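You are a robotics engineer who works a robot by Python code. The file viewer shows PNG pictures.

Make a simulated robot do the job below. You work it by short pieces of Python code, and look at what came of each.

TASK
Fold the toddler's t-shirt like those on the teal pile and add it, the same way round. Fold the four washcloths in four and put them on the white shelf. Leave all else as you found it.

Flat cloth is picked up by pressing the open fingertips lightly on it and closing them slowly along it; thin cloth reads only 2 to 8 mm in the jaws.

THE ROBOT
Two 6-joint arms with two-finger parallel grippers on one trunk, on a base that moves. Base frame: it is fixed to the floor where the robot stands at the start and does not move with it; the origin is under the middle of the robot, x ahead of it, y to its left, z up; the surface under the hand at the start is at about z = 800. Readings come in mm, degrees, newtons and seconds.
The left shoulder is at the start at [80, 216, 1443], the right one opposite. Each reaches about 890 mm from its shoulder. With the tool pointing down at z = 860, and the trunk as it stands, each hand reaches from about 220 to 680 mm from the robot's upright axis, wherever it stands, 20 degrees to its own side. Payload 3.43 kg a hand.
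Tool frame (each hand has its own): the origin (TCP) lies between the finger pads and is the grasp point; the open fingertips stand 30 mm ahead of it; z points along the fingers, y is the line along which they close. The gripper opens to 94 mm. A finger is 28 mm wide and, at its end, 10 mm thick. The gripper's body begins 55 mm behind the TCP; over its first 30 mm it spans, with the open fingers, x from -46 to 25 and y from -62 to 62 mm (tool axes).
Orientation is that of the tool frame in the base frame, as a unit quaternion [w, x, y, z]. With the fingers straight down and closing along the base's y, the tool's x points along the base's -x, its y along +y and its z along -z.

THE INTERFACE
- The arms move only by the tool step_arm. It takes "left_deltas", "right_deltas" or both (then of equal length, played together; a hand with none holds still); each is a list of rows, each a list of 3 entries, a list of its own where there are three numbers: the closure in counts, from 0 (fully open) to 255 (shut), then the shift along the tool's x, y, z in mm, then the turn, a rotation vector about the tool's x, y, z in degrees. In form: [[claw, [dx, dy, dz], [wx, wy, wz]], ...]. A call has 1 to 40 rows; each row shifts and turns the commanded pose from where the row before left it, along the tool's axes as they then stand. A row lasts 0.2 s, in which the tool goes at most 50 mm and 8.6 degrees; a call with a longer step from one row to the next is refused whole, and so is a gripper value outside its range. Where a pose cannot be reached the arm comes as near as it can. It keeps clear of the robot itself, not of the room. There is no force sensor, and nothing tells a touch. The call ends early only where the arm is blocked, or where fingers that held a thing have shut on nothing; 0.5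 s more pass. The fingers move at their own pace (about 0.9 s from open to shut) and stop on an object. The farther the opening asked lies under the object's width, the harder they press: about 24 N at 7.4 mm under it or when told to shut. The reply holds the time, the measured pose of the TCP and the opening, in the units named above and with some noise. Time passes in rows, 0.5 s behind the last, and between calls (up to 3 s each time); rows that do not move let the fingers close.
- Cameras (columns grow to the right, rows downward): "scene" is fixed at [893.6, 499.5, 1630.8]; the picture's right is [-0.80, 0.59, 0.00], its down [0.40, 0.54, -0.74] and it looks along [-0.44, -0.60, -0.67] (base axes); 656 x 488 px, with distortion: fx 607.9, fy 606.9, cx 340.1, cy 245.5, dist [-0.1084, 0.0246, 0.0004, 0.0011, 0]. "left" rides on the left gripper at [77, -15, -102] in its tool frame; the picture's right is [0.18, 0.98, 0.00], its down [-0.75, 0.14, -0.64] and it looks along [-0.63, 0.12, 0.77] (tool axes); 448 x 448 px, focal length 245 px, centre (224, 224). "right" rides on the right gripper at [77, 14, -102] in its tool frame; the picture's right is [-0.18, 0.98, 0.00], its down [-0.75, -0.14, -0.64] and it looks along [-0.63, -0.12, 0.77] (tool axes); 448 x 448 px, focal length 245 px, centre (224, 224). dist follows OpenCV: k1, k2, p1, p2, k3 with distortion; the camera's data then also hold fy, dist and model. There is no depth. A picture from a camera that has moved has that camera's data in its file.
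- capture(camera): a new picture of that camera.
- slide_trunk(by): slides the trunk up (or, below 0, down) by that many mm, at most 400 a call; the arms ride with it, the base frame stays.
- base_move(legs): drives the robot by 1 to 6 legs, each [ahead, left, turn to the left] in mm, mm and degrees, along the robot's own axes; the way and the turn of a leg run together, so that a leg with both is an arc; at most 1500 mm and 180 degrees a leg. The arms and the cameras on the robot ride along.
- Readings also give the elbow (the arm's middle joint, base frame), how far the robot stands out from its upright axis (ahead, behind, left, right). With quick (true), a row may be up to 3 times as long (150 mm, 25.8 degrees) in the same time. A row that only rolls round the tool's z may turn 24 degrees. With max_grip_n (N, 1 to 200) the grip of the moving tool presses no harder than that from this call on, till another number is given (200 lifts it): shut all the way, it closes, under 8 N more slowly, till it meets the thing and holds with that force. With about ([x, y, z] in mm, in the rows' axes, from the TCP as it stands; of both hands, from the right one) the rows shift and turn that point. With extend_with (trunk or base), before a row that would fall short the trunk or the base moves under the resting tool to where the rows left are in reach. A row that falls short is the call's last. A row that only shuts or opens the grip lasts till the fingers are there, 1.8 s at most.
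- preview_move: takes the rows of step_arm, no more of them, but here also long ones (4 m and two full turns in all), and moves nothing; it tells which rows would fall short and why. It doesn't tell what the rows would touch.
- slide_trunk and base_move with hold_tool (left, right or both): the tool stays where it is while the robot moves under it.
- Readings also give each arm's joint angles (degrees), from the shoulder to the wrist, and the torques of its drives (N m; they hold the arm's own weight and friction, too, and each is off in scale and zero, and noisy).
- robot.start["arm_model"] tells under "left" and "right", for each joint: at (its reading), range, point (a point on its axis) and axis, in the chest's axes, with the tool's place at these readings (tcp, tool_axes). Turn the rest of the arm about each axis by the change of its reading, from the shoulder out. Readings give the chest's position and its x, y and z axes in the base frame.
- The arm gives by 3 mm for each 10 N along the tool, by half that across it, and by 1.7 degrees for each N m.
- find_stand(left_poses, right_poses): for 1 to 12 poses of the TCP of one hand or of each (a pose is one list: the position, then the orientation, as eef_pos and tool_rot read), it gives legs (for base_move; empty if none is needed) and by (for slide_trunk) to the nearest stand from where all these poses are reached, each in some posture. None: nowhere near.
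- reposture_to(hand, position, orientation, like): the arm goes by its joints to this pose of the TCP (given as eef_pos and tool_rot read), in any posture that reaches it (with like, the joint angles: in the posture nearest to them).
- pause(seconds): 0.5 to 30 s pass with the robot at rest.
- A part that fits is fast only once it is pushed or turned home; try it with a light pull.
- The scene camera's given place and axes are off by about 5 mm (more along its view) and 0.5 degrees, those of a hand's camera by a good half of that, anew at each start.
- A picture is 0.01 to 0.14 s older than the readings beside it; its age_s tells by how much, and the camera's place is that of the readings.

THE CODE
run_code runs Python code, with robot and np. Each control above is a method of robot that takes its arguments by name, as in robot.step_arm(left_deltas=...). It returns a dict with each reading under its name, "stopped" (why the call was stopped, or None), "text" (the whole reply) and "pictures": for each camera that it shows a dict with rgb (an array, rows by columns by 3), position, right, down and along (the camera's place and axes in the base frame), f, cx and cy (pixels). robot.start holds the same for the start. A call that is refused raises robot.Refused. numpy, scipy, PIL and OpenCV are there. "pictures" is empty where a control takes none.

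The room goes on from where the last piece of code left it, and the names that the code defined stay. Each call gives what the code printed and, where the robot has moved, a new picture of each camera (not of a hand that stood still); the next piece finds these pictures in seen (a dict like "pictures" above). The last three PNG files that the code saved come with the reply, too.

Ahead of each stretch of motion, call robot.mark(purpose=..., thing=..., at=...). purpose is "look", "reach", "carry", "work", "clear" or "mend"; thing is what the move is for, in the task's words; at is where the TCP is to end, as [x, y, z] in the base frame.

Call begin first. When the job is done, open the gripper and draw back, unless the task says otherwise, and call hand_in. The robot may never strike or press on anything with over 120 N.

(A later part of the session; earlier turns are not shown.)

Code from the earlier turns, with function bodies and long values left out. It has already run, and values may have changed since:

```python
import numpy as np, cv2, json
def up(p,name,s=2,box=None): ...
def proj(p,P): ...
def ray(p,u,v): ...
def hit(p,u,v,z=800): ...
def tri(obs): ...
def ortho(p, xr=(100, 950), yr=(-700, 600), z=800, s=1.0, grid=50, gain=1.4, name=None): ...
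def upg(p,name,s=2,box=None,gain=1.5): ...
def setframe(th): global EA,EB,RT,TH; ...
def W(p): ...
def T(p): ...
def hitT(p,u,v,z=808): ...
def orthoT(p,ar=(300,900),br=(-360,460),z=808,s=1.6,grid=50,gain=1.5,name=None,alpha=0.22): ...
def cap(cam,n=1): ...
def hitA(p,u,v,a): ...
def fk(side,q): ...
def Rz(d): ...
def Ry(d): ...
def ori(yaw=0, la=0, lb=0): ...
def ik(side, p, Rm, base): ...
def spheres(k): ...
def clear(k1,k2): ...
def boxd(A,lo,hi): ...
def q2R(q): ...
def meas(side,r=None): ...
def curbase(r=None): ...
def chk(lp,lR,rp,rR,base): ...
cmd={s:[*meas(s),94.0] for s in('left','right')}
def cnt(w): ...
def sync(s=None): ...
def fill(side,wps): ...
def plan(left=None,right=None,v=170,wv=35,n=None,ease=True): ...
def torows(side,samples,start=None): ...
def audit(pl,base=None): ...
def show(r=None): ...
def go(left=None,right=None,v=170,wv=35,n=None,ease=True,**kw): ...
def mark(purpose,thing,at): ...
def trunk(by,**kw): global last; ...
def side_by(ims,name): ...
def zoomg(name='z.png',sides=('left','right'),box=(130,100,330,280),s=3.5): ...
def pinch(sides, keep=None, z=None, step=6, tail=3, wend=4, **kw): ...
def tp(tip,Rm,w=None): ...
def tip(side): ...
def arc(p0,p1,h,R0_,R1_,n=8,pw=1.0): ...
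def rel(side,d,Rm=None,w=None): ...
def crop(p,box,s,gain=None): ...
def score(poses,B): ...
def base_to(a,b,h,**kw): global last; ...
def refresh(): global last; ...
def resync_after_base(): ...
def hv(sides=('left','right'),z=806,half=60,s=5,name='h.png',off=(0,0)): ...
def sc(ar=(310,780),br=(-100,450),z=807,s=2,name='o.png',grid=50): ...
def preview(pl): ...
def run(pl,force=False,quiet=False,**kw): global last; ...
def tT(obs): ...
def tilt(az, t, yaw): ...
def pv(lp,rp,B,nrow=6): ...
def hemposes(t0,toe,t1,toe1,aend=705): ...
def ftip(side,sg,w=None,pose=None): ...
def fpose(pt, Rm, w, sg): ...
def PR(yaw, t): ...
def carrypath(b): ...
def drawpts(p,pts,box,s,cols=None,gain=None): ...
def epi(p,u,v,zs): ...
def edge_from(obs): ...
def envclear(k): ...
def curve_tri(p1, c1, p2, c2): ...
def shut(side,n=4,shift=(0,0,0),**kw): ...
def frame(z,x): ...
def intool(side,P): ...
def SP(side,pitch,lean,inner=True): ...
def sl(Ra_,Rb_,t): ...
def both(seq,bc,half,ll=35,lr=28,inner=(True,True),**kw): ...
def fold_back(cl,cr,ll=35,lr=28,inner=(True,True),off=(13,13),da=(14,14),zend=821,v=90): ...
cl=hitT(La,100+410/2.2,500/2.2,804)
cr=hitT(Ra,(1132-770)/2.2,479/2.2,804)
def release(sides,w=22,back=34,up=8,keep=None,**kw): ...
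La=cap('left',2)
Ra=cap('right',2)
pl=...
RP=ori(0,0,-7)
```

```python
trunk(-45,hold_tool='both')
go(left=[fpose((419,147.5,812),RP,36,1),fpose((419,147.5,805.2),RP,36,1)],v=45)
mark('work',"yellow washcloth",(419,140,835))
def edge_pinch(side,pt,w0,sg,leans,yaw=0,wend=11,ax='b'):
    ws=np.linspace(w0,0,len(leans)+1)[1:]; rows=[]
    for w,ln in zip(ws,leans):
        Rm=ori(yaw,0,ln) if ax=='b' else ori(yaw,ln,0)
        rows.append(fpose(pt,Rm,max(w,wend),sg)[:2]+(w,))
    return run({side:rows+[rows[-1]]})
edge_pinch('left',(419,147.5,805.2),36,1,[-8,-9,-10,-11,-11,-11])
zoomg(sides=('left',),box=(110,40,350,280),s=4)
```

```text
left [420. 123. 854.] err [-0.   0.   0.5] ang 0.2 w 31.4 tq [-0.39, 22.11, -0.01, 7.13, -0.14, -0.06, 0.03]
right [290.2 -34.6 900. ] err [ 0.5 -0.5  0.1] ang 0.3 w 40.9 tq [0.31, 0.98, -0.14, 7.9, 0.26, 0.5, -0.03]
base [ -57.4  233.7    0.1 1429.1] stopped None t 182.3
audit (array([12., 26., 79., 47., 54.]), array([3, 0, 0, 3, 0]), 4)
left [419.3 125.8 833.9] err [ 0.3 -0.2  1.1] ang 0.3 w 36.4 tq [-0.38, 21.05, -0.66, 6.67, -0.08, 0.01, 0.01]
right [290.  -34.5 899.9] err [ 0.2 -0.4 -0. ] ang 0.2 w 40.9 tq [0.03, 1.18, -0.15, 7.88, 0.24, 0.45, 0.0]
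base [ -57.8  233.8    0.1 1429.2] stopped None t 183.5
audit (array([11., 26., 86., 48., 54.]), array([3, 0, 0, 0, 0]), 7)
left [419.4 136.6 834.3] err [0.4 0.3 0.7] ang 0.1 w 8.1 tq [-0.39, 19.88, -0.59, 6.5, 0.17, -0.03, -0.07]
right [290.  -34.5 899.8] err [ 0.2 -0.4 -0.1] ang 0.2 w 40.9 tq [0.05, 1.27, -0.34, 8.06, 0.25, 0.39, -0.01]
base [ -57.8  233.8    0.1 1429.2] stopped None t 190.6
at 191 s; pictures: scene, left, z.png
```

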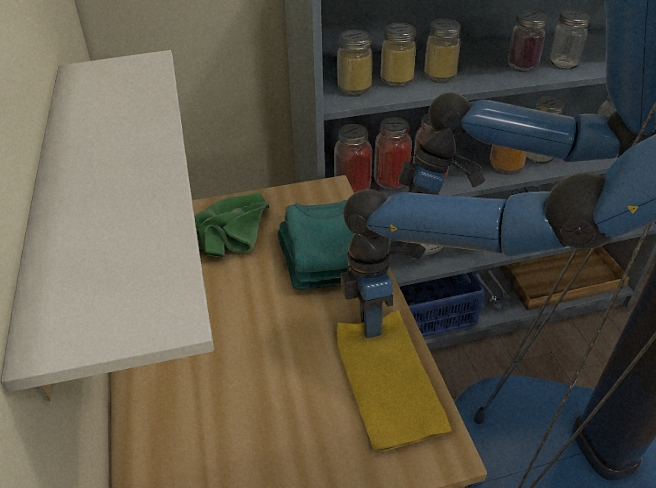

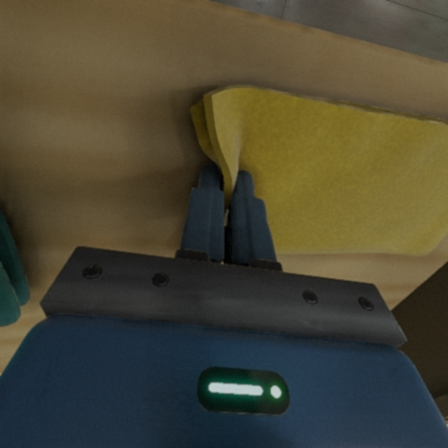

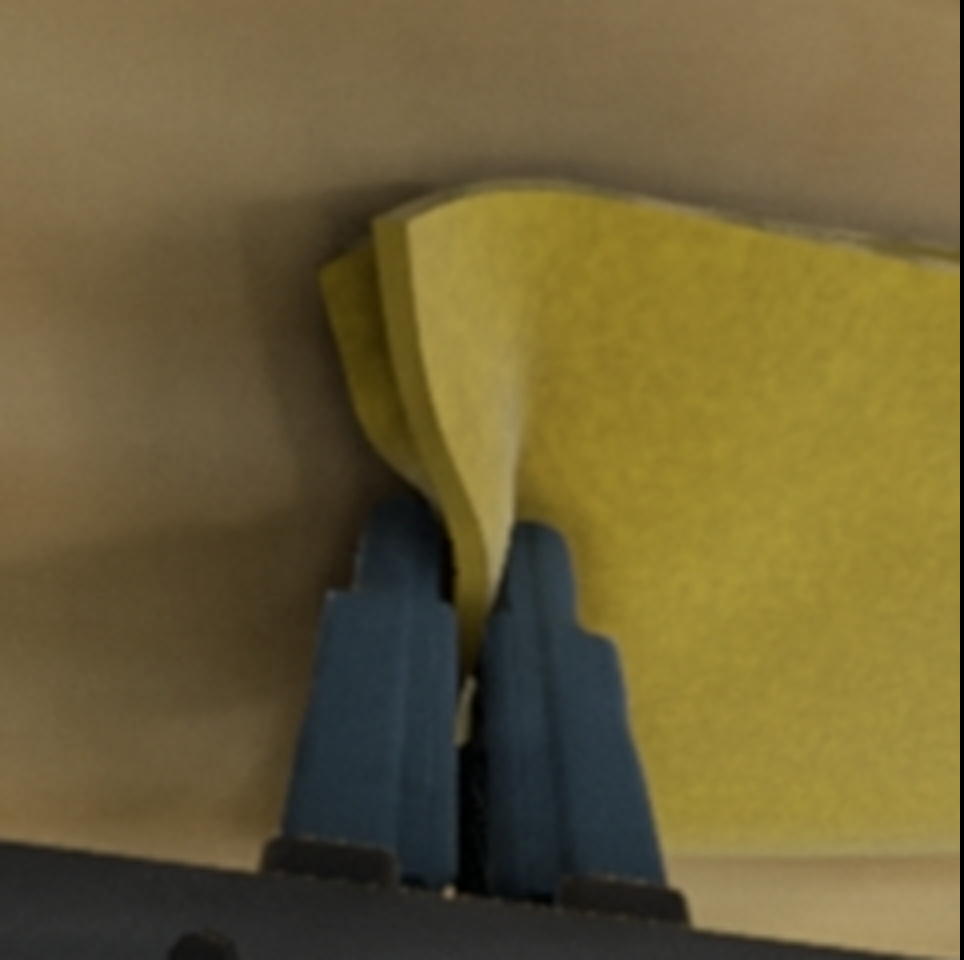

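```python
t=tip('left'); print(t)
pl=plan(left=arc(t,(419,332,828),66,cmd['left'][1],ori(0,0,46),8,0.85),v=130,wv=40)
mark('work',"yellow washcloth",pl['left'][-1][0])
run(pl); Sa=sc(ar=(300,560),br=(160,420),z=812,s=3.2,grid=20); zoomg(sides=('left',),box=(20,0,380,280),s=3)
```

```text
[419.         142.10105049 804.15055053]
audit (array([16., 26., 92.,  1., 54.]), array([ 0,  0,  0, 11,  0]), 12)
Traceback (most recent call last):
  File "code85", line 5, in <module>
    run(pl); Sa=sc(ar=(300,560),br=(160,420),z=812,s=3.2,grid=20); zoomg(sides=('left',),box=(20,0,380,280),s=3)
    ~~~^^^^
  File "code27", line 7, in run
    assert a[0][:2].min()>=0 and a[0][2]>5 and a[0][3:].min()>8, 'audit failed %s'%(a,)
           ^^^^^^^^^^^^^^^^^^^^^^^^^^^^^^^^^^^^^^^^^^^^^^^^^^^^
AssertionError: audit failed (array([16., 26., 92.,  1., 54.]), array([ 0,  0,  0, 11,  0]), 12)
at 191 s; pictures: none, as the robot has not moved
```

```python
pl=plan(left=arc(t,(419,332,828),66,cmd['left'][1],ori(0,0,38),8,0.85),v=130,wv=40)
run(pl); Sa=sc(ar=(300,560),br=(160,420),z=812,s=3.2,grid=20); zoomg(sides=('left',),box=(20,0,380,280),s=3)
```

```text
audit (array([16., 26., 92., 23., 54.]), array([ 0,  0,  0, 11,  0]), 12)
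left [419.4 351.5 852. ] err [0.4 1.  0.4] ang 0.2 w 7.4 tq [-1.07, 12.48, -0.02, 7.75, 1.07, -0.1, 0.07]
right [290.1 -34.6 899.7] err [ 0.4 -0.5 -0.2] ang 0.3 w 40.9 tq [0.18, 1.38, -0.23, 8.0, 0.23, 0.4, 0.03]
base [ -57.4  233.7    0.1 1429.2] stopped None t 193.4
at 193 s; pictures: scene, left, o.png, z.png
```

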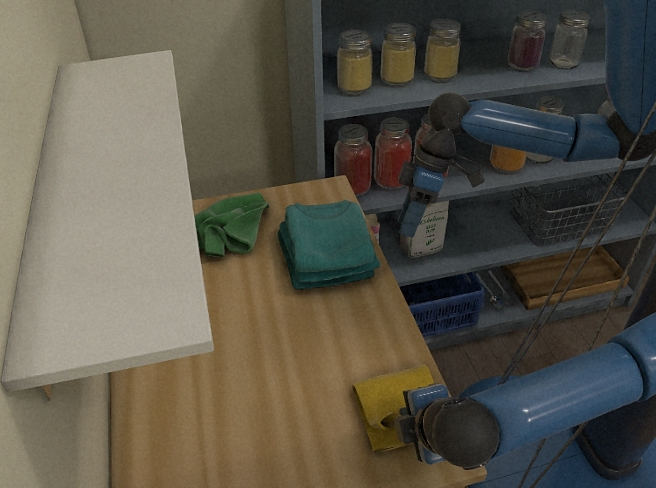

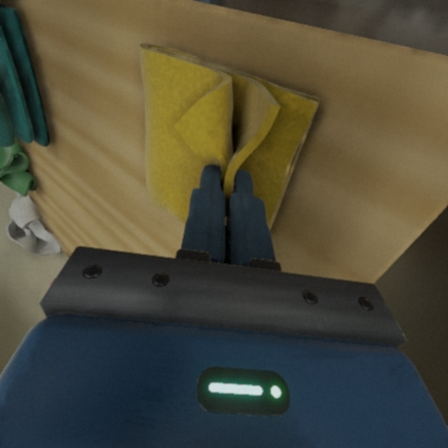

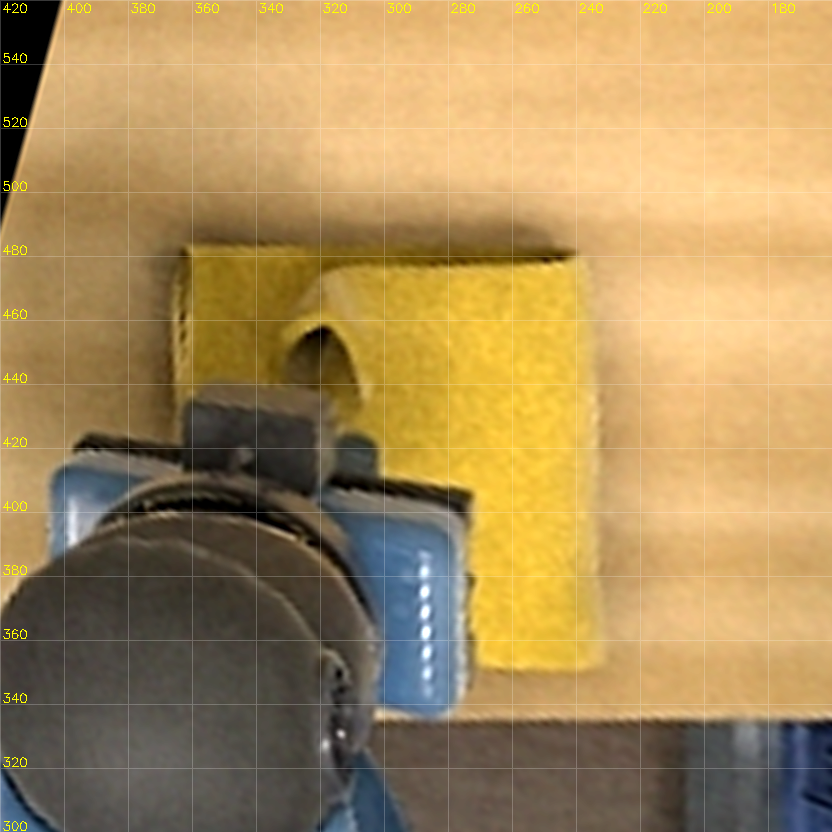

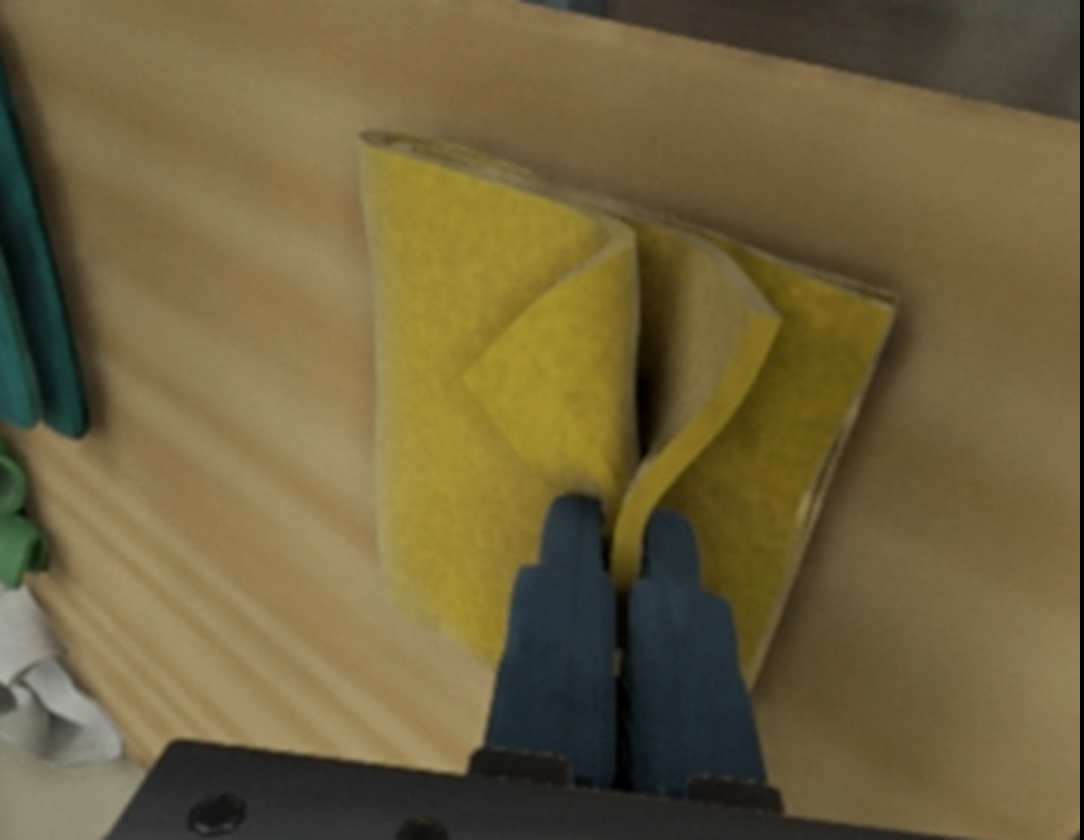

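```python
f=ftip('left',-1,7.4); print(f)
seq=[(329,829,34,14),(328,827,27,24),(327,824,19,30),(330,820,11,30),(340,818.5,4,30),(353,818,-2,30),(366,818,-6,30),(378,821,-8,30),(385,834,-8,30)]
pl={'left':[fpose((419,b,z),ori(0,0,ln),w,-1) for b,z,ln,w in seq]}
run(pl); Sa=sc(ar=(300,560),br=(160,420),z=812,s=3.2,grid=20); zoomg(sides=('left',),box=(20,0,380,280),s=3)
```

```text
[419.         329.08436021 830.27794746]
audit (array([ 18.,  26., 309.,  27.,  54.]), array([8, 0, 5, 0, 0]), 9)
left [419.3 395.9 866.3] err [0.3 0.2 0.5] ang 0.2 w 29.4 tq [-0.42, 12.86, -0.03, 7.44, -0.29, -0.07, 0.04]
right [290.2 -34.4 899.7] err [ 0.4 -0.3 -0.2] ang 0.2 w 40.9 tq [0.24, 1.26, -0.16, 8.36, 0.21, 0.35, 0.03]
base [ -57.5  233.9    0.1 1429.1] stopped None t 195.6
at 196 s; pictures: scene, left, o.png, z.png
```

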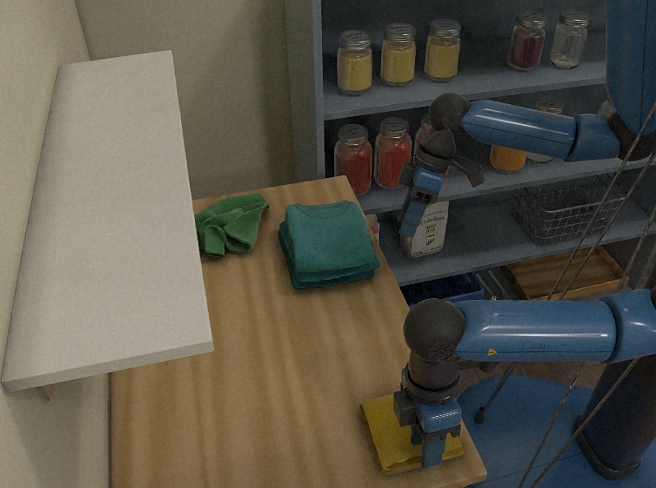

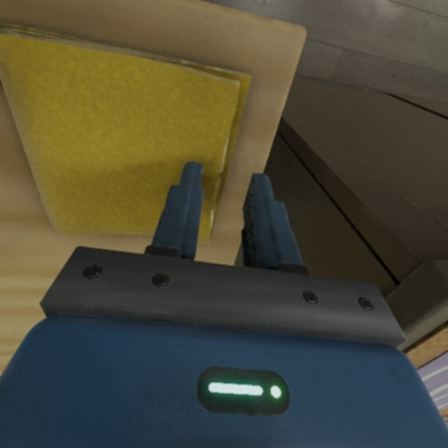

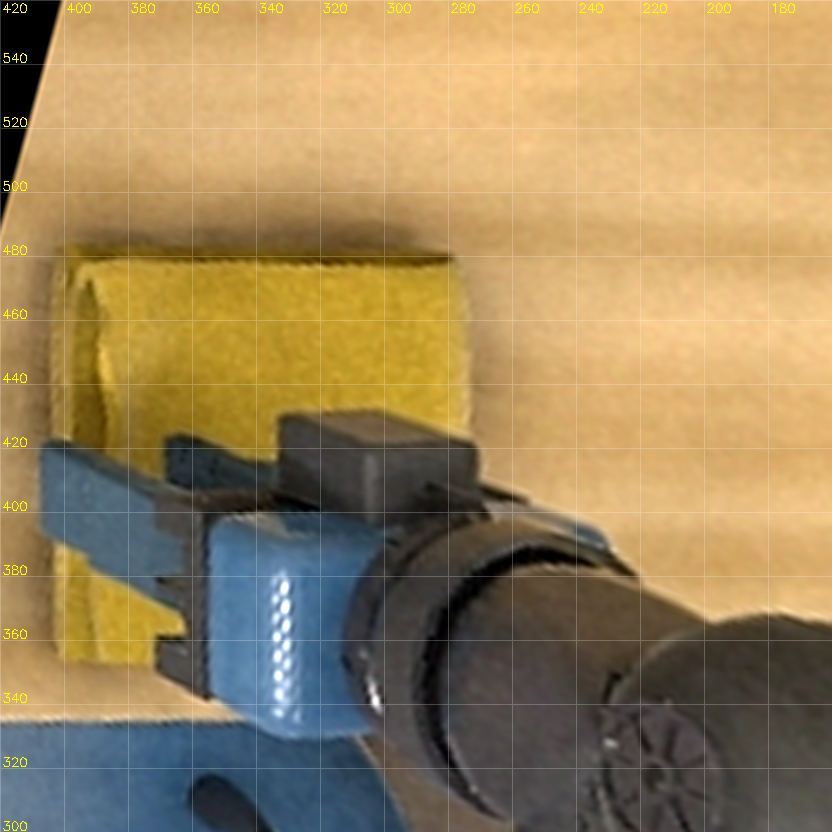

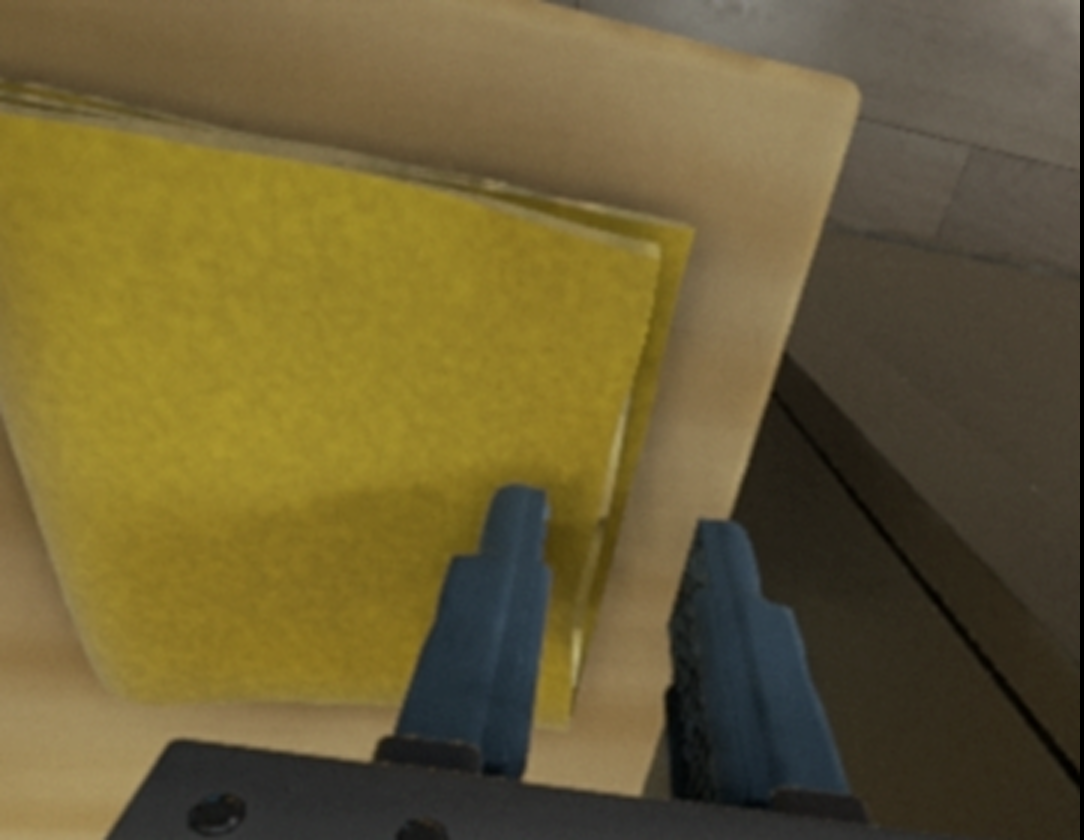

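```python
La=cap('left',2); orthoT(La,ar=(320,510),br=(250,440),z=813,s=4,gain=2,grid=20,name='a.png')
RE=ori(-90,-42,0)
mark('reach',"yellow washcloth",(335,339,815))
pl=plan(left=[tp((395,375,856),ori(-40,-20,-4),50),fpose((380,339,838),RE,68,1),fpose((380,339,811),RE,68,1)],v=120,wv=42)
for x in pl['left'][-7:]: print((x[0]+x[1]@[0,-x[2]/2,30]).round(),(x[0]+x[1]@[0,x[2]/2,30]).round())
print(audit(pl),preview(pl)['text'])
```

```text
[353. 345. 836.] [396. 373. 862.]
[343. 341. 827.] [390. 363. 859.]
[335. 338. 816.] [384. 353. 853.]
[330. 337. 804.] [381. 345. 846.]
[329. 339. 791.] [380. 339. 836.]
[329. 339. 774.] [380. 339. 820.]
[329. 339. 765.] [380. 339. 811.]
(array([ 18.,  26., 273.,  48.,  54.]), array([0, 0, 9, 0, 0]), 15) every row is in reach
at 196 s; pictures: scene, a.png
```

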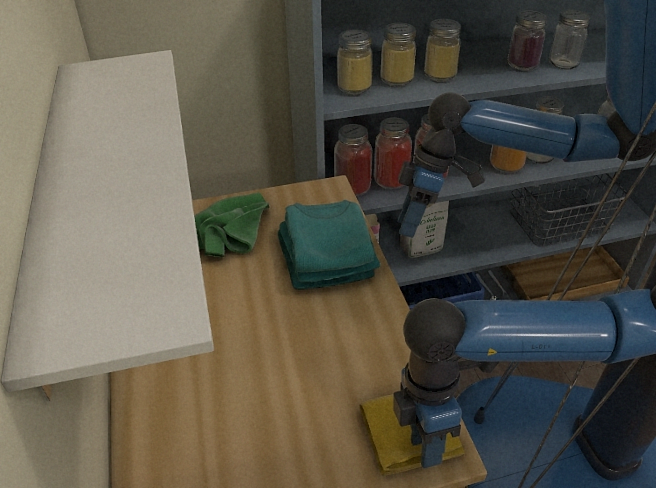

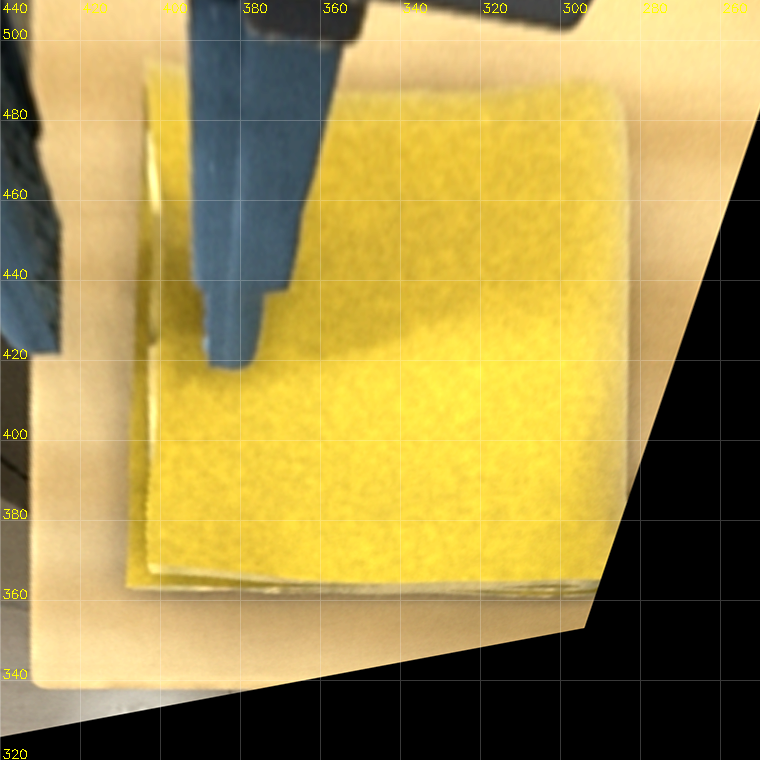

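```python
go(left=[tp((392,375,858),ori(-40,-20,-4),54),fpose((384,344,842),RE,76,1),fpose((384,344,811),RE,76,1)],v=120,wv=42)
mark('work',"yellow washcloth",(295,344,812))
go(left=[fpose((338,344,811),RE,76,1)],v=55)
zoomg(sides=('left',),box=(110,40,350,280),s=4)
```

```text
audit (array([ 18.,  26., 276.,  48.,  54.]), array([0, 0, 8, 0, 0]), 15)
left [335.6 344.1 808.9] err [-0.1  0.1  1. ] ang 0.3 w 76.9 tq [-1.39, 0.99, -0.19, 6.47, -0.26, 0.11, -0.01]
right [289.9 -34.5 899.7] err [ 0.1 -0.4 -0.2] ang 0.2 w 40.9 tq [0.2, 1.33, -0.15, 8.22, 0.23, 0.34, 0.0]
base [ -57.9  233.8    0.1 1429.2] stopped None t 199.1
audit (array([ 40.,  26., 285.,  54.,  54.]), array([5, 0, 5, 0, 0]), 6)
left [290.5 343.9 809. ] err [ 0.9 -0.1  1.1] ang 0.4 w 77.0 tq [-0.5, -1.44, -0.41, 5.83, -0.02, -0.01, -0.02]
right [290.  -34.5 899.8] err [ 0.2 -0.4 -0.1] ang 0.2 w 40.9 tq [0.06, 1.16, -0.19, 8.35, 0.22, 0.37, 0.01]
base [ -57.8  233.8    0.1 1429.2] stopped None t 200.7
at 201 s; pictures: scene, left, z.png
```

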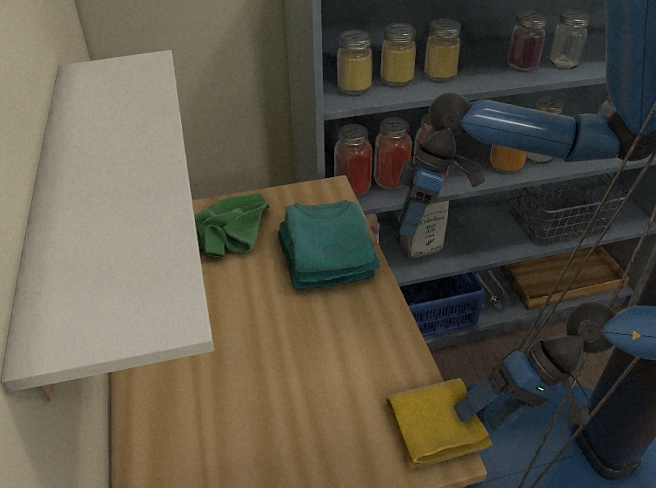

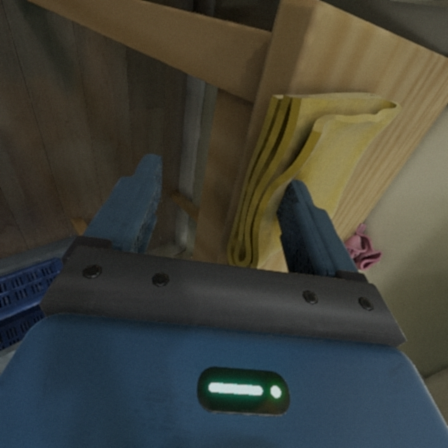

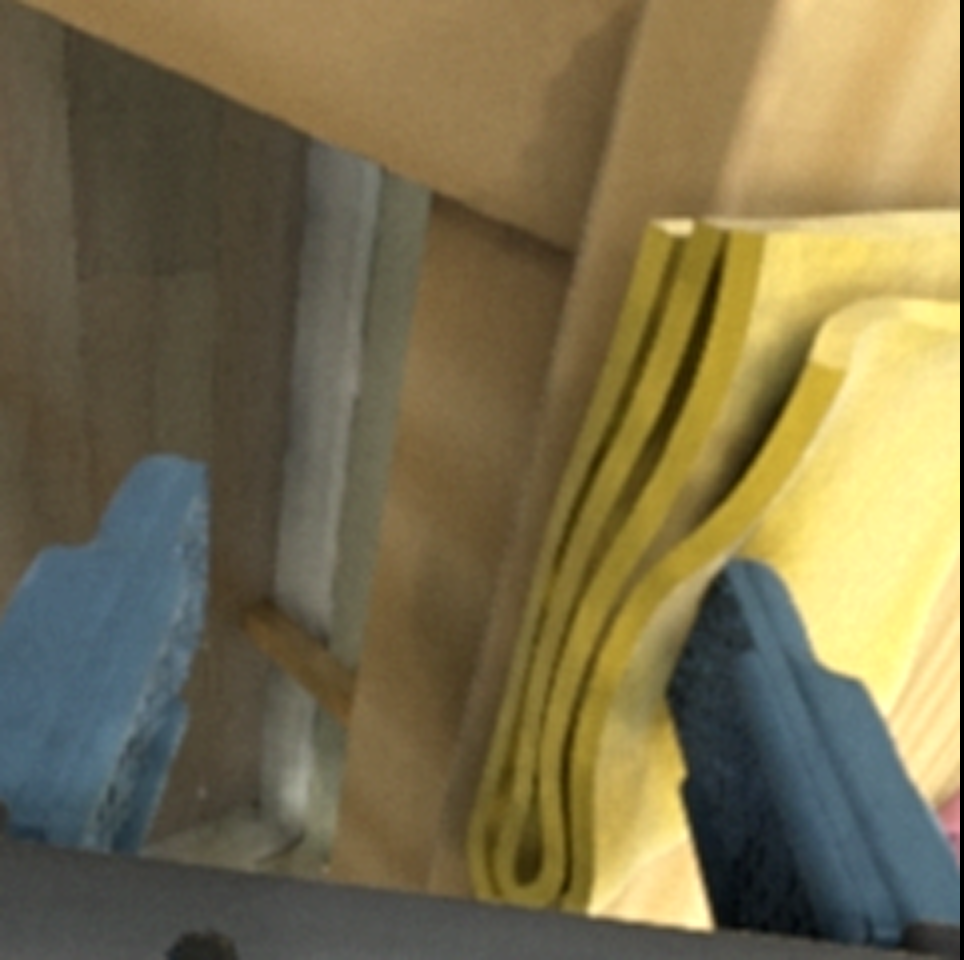

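```python
def edge_grip(side,b,Rm,wend=11):
    sg=-1 if Rm[2,1]>0 else 1
    seq=[((292,770),72),((306,780),68),((319,785),62),((328,789),56),((329.5,796),48),((330,802),38),((330,804),28),((330,804),18),((330,804),0),((330,804),0)]
    return run({side:[fpose((a,b,z),Rm,max(w,wend),sg)[:2]+(w,) for (a,z),w in seq]})
edge_grip('left',344,RE)
zoomg(sides=('left',),box=(110,40,350,280),s=4)
```

```text
audit (array([ 41.,  26., 286.,  67.,  54.]), array([0, 0, 0, 3, 0]), 10)
left [314.8 343.6 832.5] err [ 0.8 -0.4  2.5] ang 0.7 w 10.6 tq [-0.5, -1.46, -0.42, 5.06, 0.38, -0.18, 0.0]
right [290.  -34.6 899.7] err [ 0.2 -0.5 -0.2] ang 0.2 w 40.9 tq [0.1, 1.24, -0.17, 8.3, 0.23, 0.37, 0.04]
base [ -57.8  233.7    0.1 1429.2] stopped None t 203.6
at 204 s; pictures: scene, left, z.png
```

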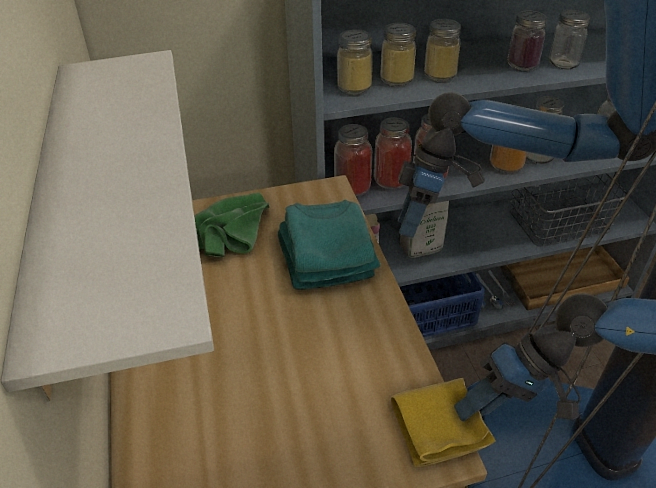

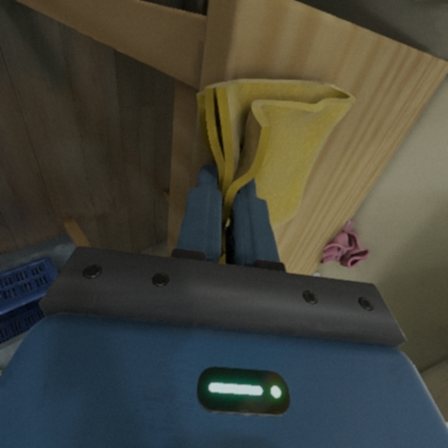

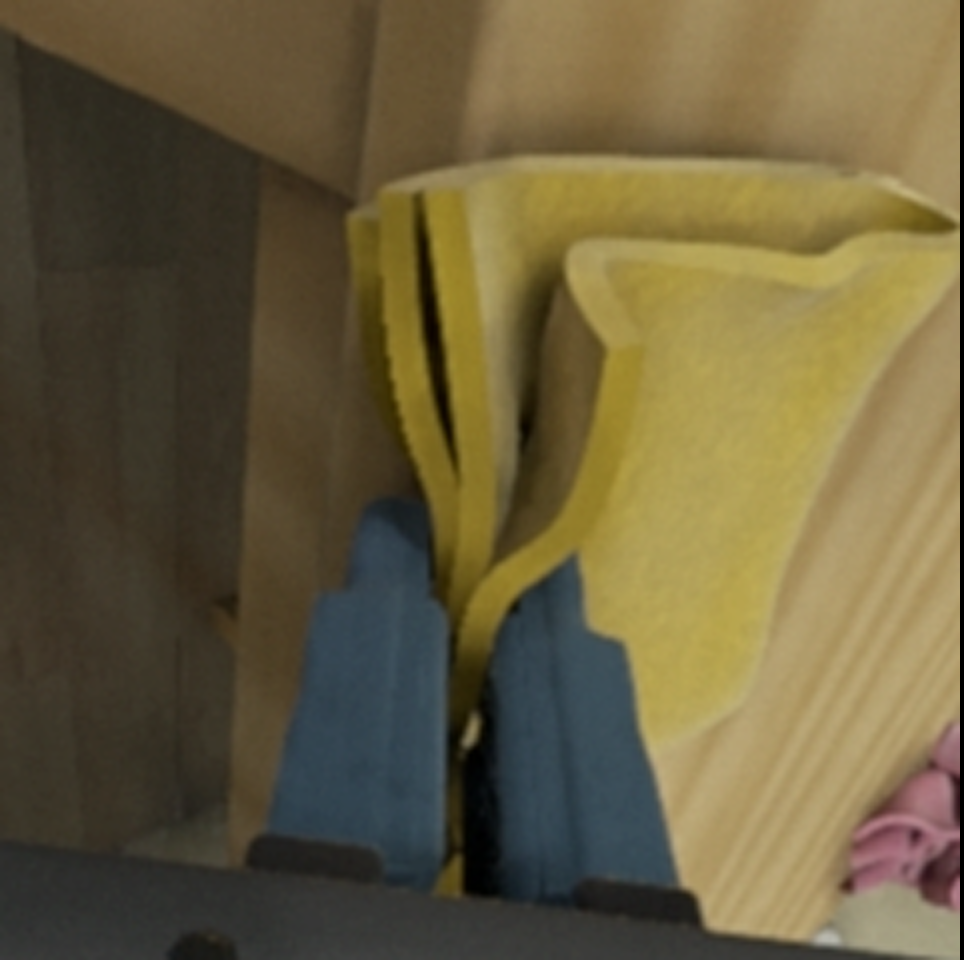

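```python
mark('carry',"yellow washcloth",(700,325,1220))
ONSHELF=True
pl=plan(left=[tp((352,344,860),ori(-90,-44,0)),tp((420,340,1000),ori(-90,-50,0)),tp((520,332,1200),ori(-90,-58,0)),tp((610,326,1322),ori(-90,-60,0))],v=200)
run(pl); Sa=cap('scene',3); La=cap('left',3)
side_by([crop(Sa,(130,0,400,400),2.2),crop(La,(0,0,448,300),2.4)],'a.png')
```

```text
audit (array([ 12.,  26., 283.,  83.,  54.]), array([9, 0, 3, 0, 0]), 16)
left [ 583.   326.  1337.8] err [-1.   0.   0.8] ang 0.4 w 9.9 tq [-0.27, 20.06, -0.61, 5.8, -0.08, 0.92, -0.07]
right [290.2 -34.5 899.6] err [ 0.4 -0.4 -0.3] ang 0.3 w 40.9 tq [0.14, 1.53, -0.26, 8.17, 0.22, 0.32, 0.0]
base [ -57.2  233.7    0.1 1429.1] stopped None t 207.2
at 207 s; pictures: scene, left, a.png
```

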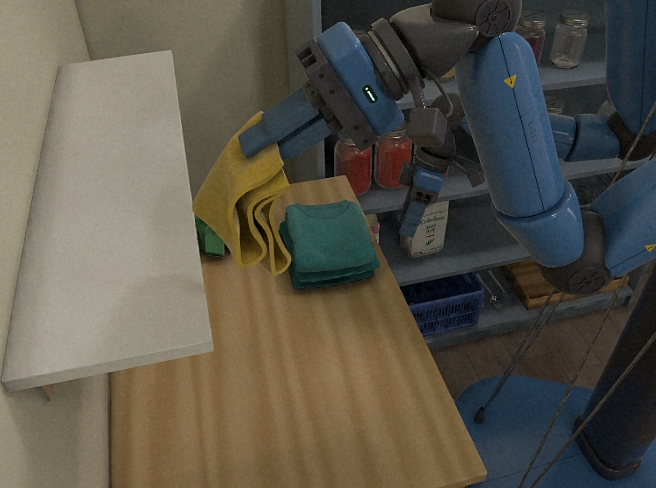

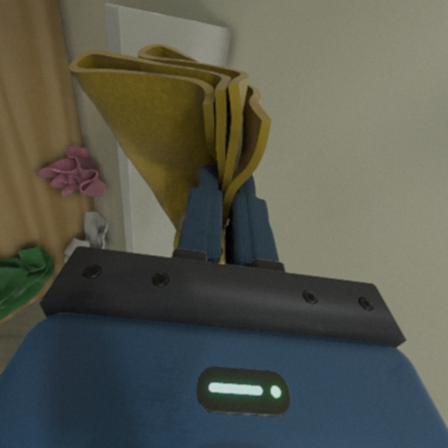

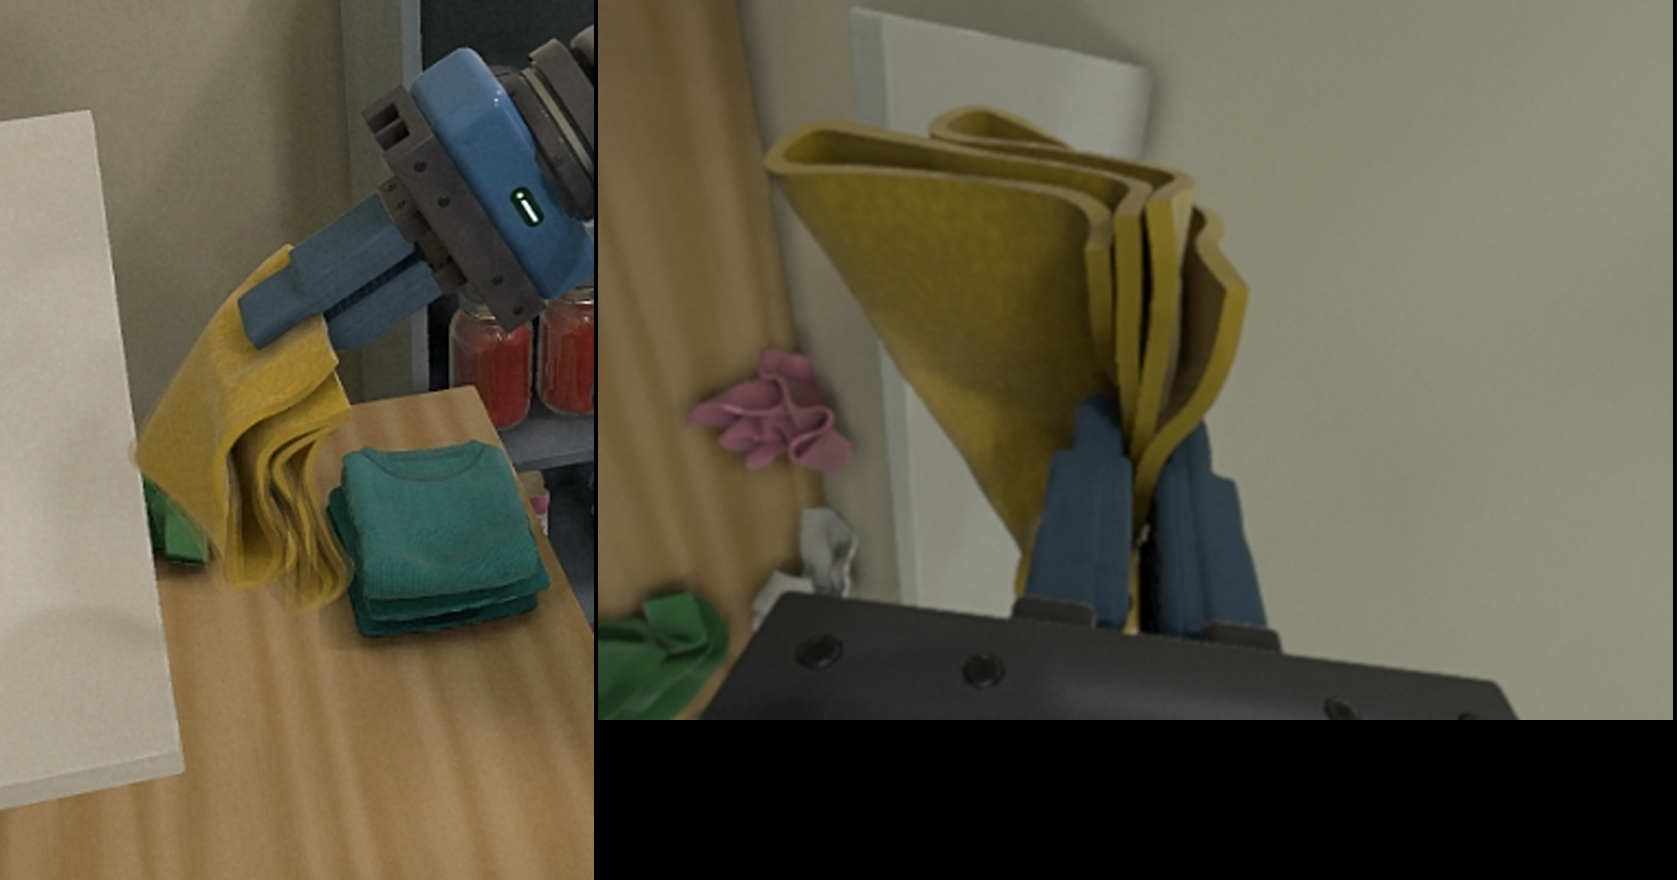

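```python
print('front',tT([(Sa,210.5,341),(La,119.6,5.4)]),'back',tT([(Sa,3,381),(La,229.6,28.3)]),'lower',tT([(Sa,213.5,350.5),(La,106.3,3.5)]))
print('cloth',tT([(Sa,130+325/2.2,608/2.2),(La,71,67)]),tT([(Sa,130+245/2.2,588/2.2),(La,139,53)]))
```

```text
front (array([ 674.7,  395.9, 1170.9]), [[-0.7, -0.6], [-1.0, -1.2]]) back (array([ 873.1,  393.9, 1166.9]), [[0.1, 0.2], [0.1, 0.1]]) lower (array([ 674.3,  395.2, 1155.7]), [[-1.1, -1.0], [-1.7, -1.8]])
cloth (array([ 598.9,  363.1, 1208.3]), [[-0.4, -0.3], [-0.9, -0.7]]) (array([ 631.7,  374.4, 1236.2]), [[1.8, 2.1], [3.4, 3.4]])
at 207 s; pictures: none, as the robot has not moved
```

```python
def envclear(k):
    A=spheres(k)
    sh=boxd(A,(672,-295,1150),(875,398,1172)) if not ONSHELF else boxd(A[:-5],(672,-295,1150),(875,398,1172))
    return min(sh,boxd(A,(868,-900,0),(900,2000,2500)),boxd(A,(720,325,1040),(870,355,1152)),boxd(A,(720,-245,1040),(870,-195,1152)),boxd(A,(-900,-1000,0),(395,-350,2000)),boxd(A[:-5],(335,-330,770),(866,440,802)),boxd(A,(355,-180,800),(522,20,866))+8,boxd(A,(415,498,0),(900,1500,935)),boxd(A,(740,520,0),(900,1500,1100)))
def shelf_lay(side,b,yaw):
    O=lambda t: ori(yaw,-t,0)
    return plan(**{side:[tp((740,b+2,1316),O(60)),tp((824,b,1300),O(60)),tp((816,b,1281),O(60)),tp((786,b,1254),O(62)),tp((750,b,1222),O(65)),tp((724,b,1199),O(68)),tp((712,b,1191),O(69))]},v=125)
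pl=shelf_lay('left',315,-90); run(pl)
Sa=cap('scene',3); La=cap('left',3)
side_by([crop(Sa,(0,180,300,400),3),crop(La,(60,0,380,280),2.6)],'a.png')
```

```text
audit (array([ 18.,  26., 313.,  31.,  54.]), array([ 0,  0,  0, 14,  0]), 17)
left [ 682.9  315.5 1202.1] err [-1.   0.5  0.3] ang 0.2 w 9.9 tq [-0.55, 22.11, -0.56, 8.42, -0.48, 0.86, 0.0]
right [290.2 -34.6 899.6] err [ 0.5 -0.5 -0.3] ang 0.3 w 40.9 tq [0.19, 1.17, -0.09, 8.25, 0.22, 0.39, 0.02]
base [ -57.3  233.7    0.1 1429.1] stopped None t 211.3
at 211 s; pictures: scene, left, a.png
```

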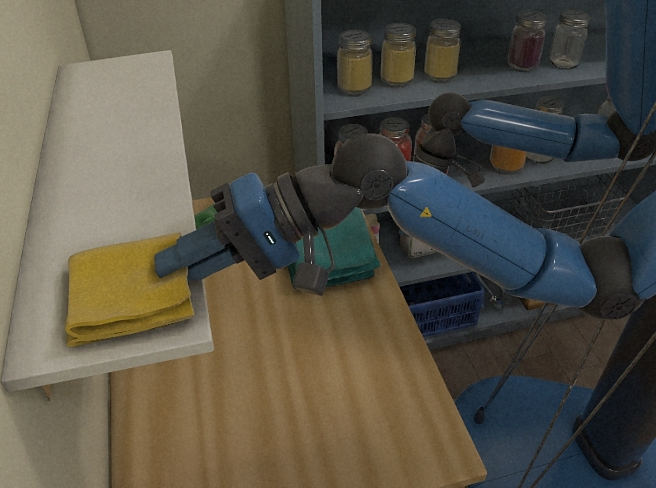

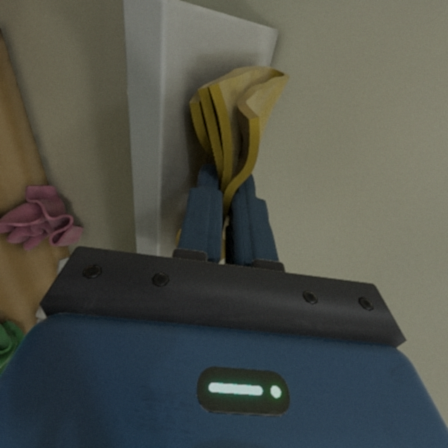

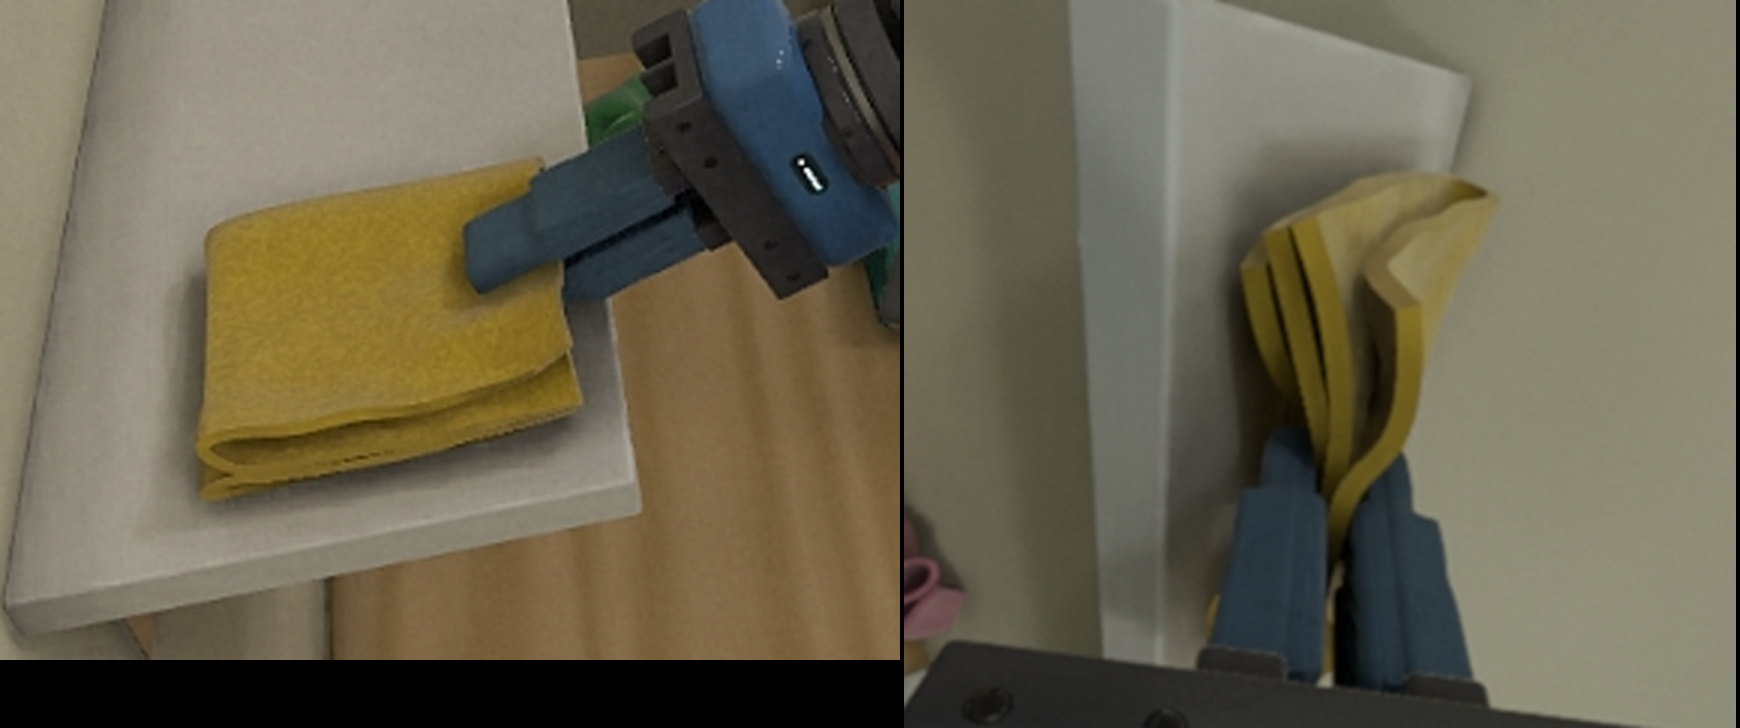

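```python
def shelf_release(side):
    p,Rm,_=cmd[side]; sg=-1 if Rm[2,1]>0 else 1; f=ftip(side,sg,10)
    seq=[((4,0),0),((8,-1),0),((8,-2),18),((8,-3),30),((6,-3),36),((-4,-3),36),((-20,-3),36),((-42,-1),36),((-66,4),36),((-84,8),36)]
    return run({side:[fpose(f+[d[0],0,d[1]],Rm,max(w,10),sg)[:2]+(w,) for d,w in seq]})
mark('clear',"yellow washcloth",(600,315,1222))
shelf_release('left')
Sa=sc(ar=(640,900),br=(-300,420),z=1182,s=1.9)
```

```text
audit (array([ 33.,  26., 309.,  29.,  54.]), array([9, 0, 9, 1, 0]), 10)
left [ 603.   315.1 1222.5] err [-1.7  0.1  0.6] ang 0.2 w 36.1 tq [-0.14, 18.41, 0.3, 6.85, -0.42, 0.82, -0.02]
right [290.  -34.6 899.8] err [ 0.2 -0.5 -0.1] ang 0.2 w 40.9 tq [0.17, 1.04, 0.02, 8.24, 0.23, 0.44, 0.01]
base [ -57.8  233.7    0.1 1429.2] stopped None t 213.7
at 214 s; pictures: scene, left, o.png
```

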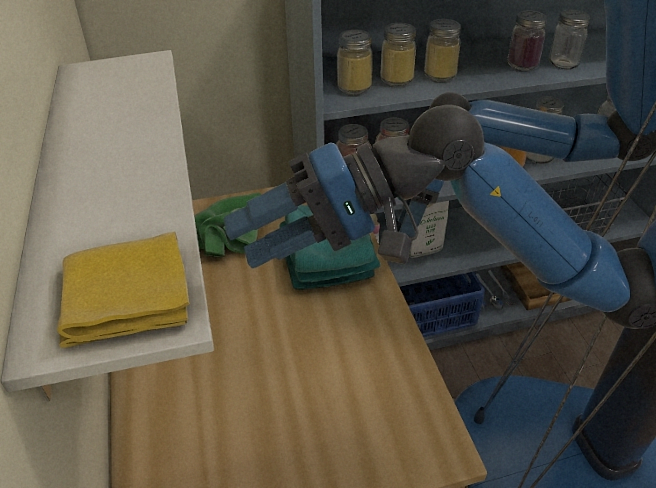

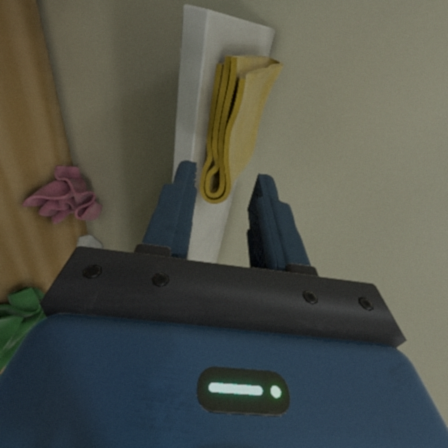

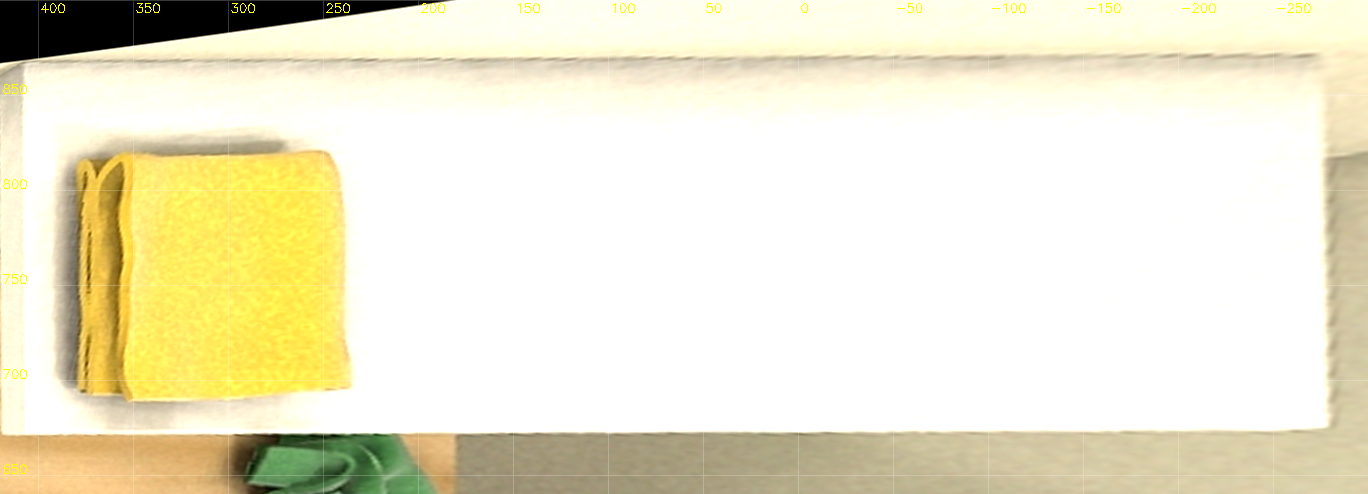

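```python
ONSHELF=False
mark('reach',"pink washcloth",(700,30,910))
pl=plan(left=[tp((540,335,1190),ori(-70,-58,4),40),tp((430,370,1090),ori(-20,-42,16),44)],right=[tp((420,10,950),ori(-10,-22,-4),60),tp((620,25,985),ori(0,-27,0),84)],v=210,wv=42)
run(pl)
base_to(25,234,0); resync_after_base()
trunk(-100)
Ra=cap('right',4); side_by([crop(Ra,(130,110,330,280),6)],'a.png')
```

```text
audit (array([  7.,  21., 245.,  57.,  43.]), array([10,  5,  6,  0,  1]), 13)
left [ 409.6  377.6 1111.8] err [-0.6  0.   0.6] ang 0.3 w 43.1 tq [-0.22, 7.58, -0.47, 7.55, 0.33, 0.48, -0.03]
right [ 606.7   24.6 1011.3] err [ 0.3 -0.4 -0.4] ang 0.4 w 83.9 tq [0.1, 10.75, -0.14, 8.35, 0.03, 0.78, 0.02]
base [ -57.3  233.7    0.1 1429.2] stopped None t 216.7
left [ 489.6  378.4 1112.6] err [ 0.2 -0.   1.4] ang 0.5 w 43.1 tq [-0.28, 7.76, 0.14, 7.62, 0.13, 0.61, -0.03]
right [ 687.4   25.7 1012.5] err [ 1.3 -0.5  0.8] ang 0.4 w 83.9 tq [0.09, 10.95, -0.16, 8.51, -0.02, 0.85, 0.01]
base [  22.1  233.9    0.2 1429.2] stopped None t 218.3
left [ 491.5  379.  1012.5] err [-0.1  0.5  0.5] ang 0.0 w 43.1 tq [-0.6, 7.06, 0.05, 7.07, 0.2, 0.6, -0.12]
right [689.2  26.1 911.9] err [-0.   0.4  0.4] ang 0.0 w 83.9 tq [0.04, 10.82, -0.28, 7.83, 0.0, 0.83, 0.01]
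base [  24.6  233.9    0.2 1329.5] stopped None t 220.0
at 220 s; pictures: scene, right, left, a.png
```

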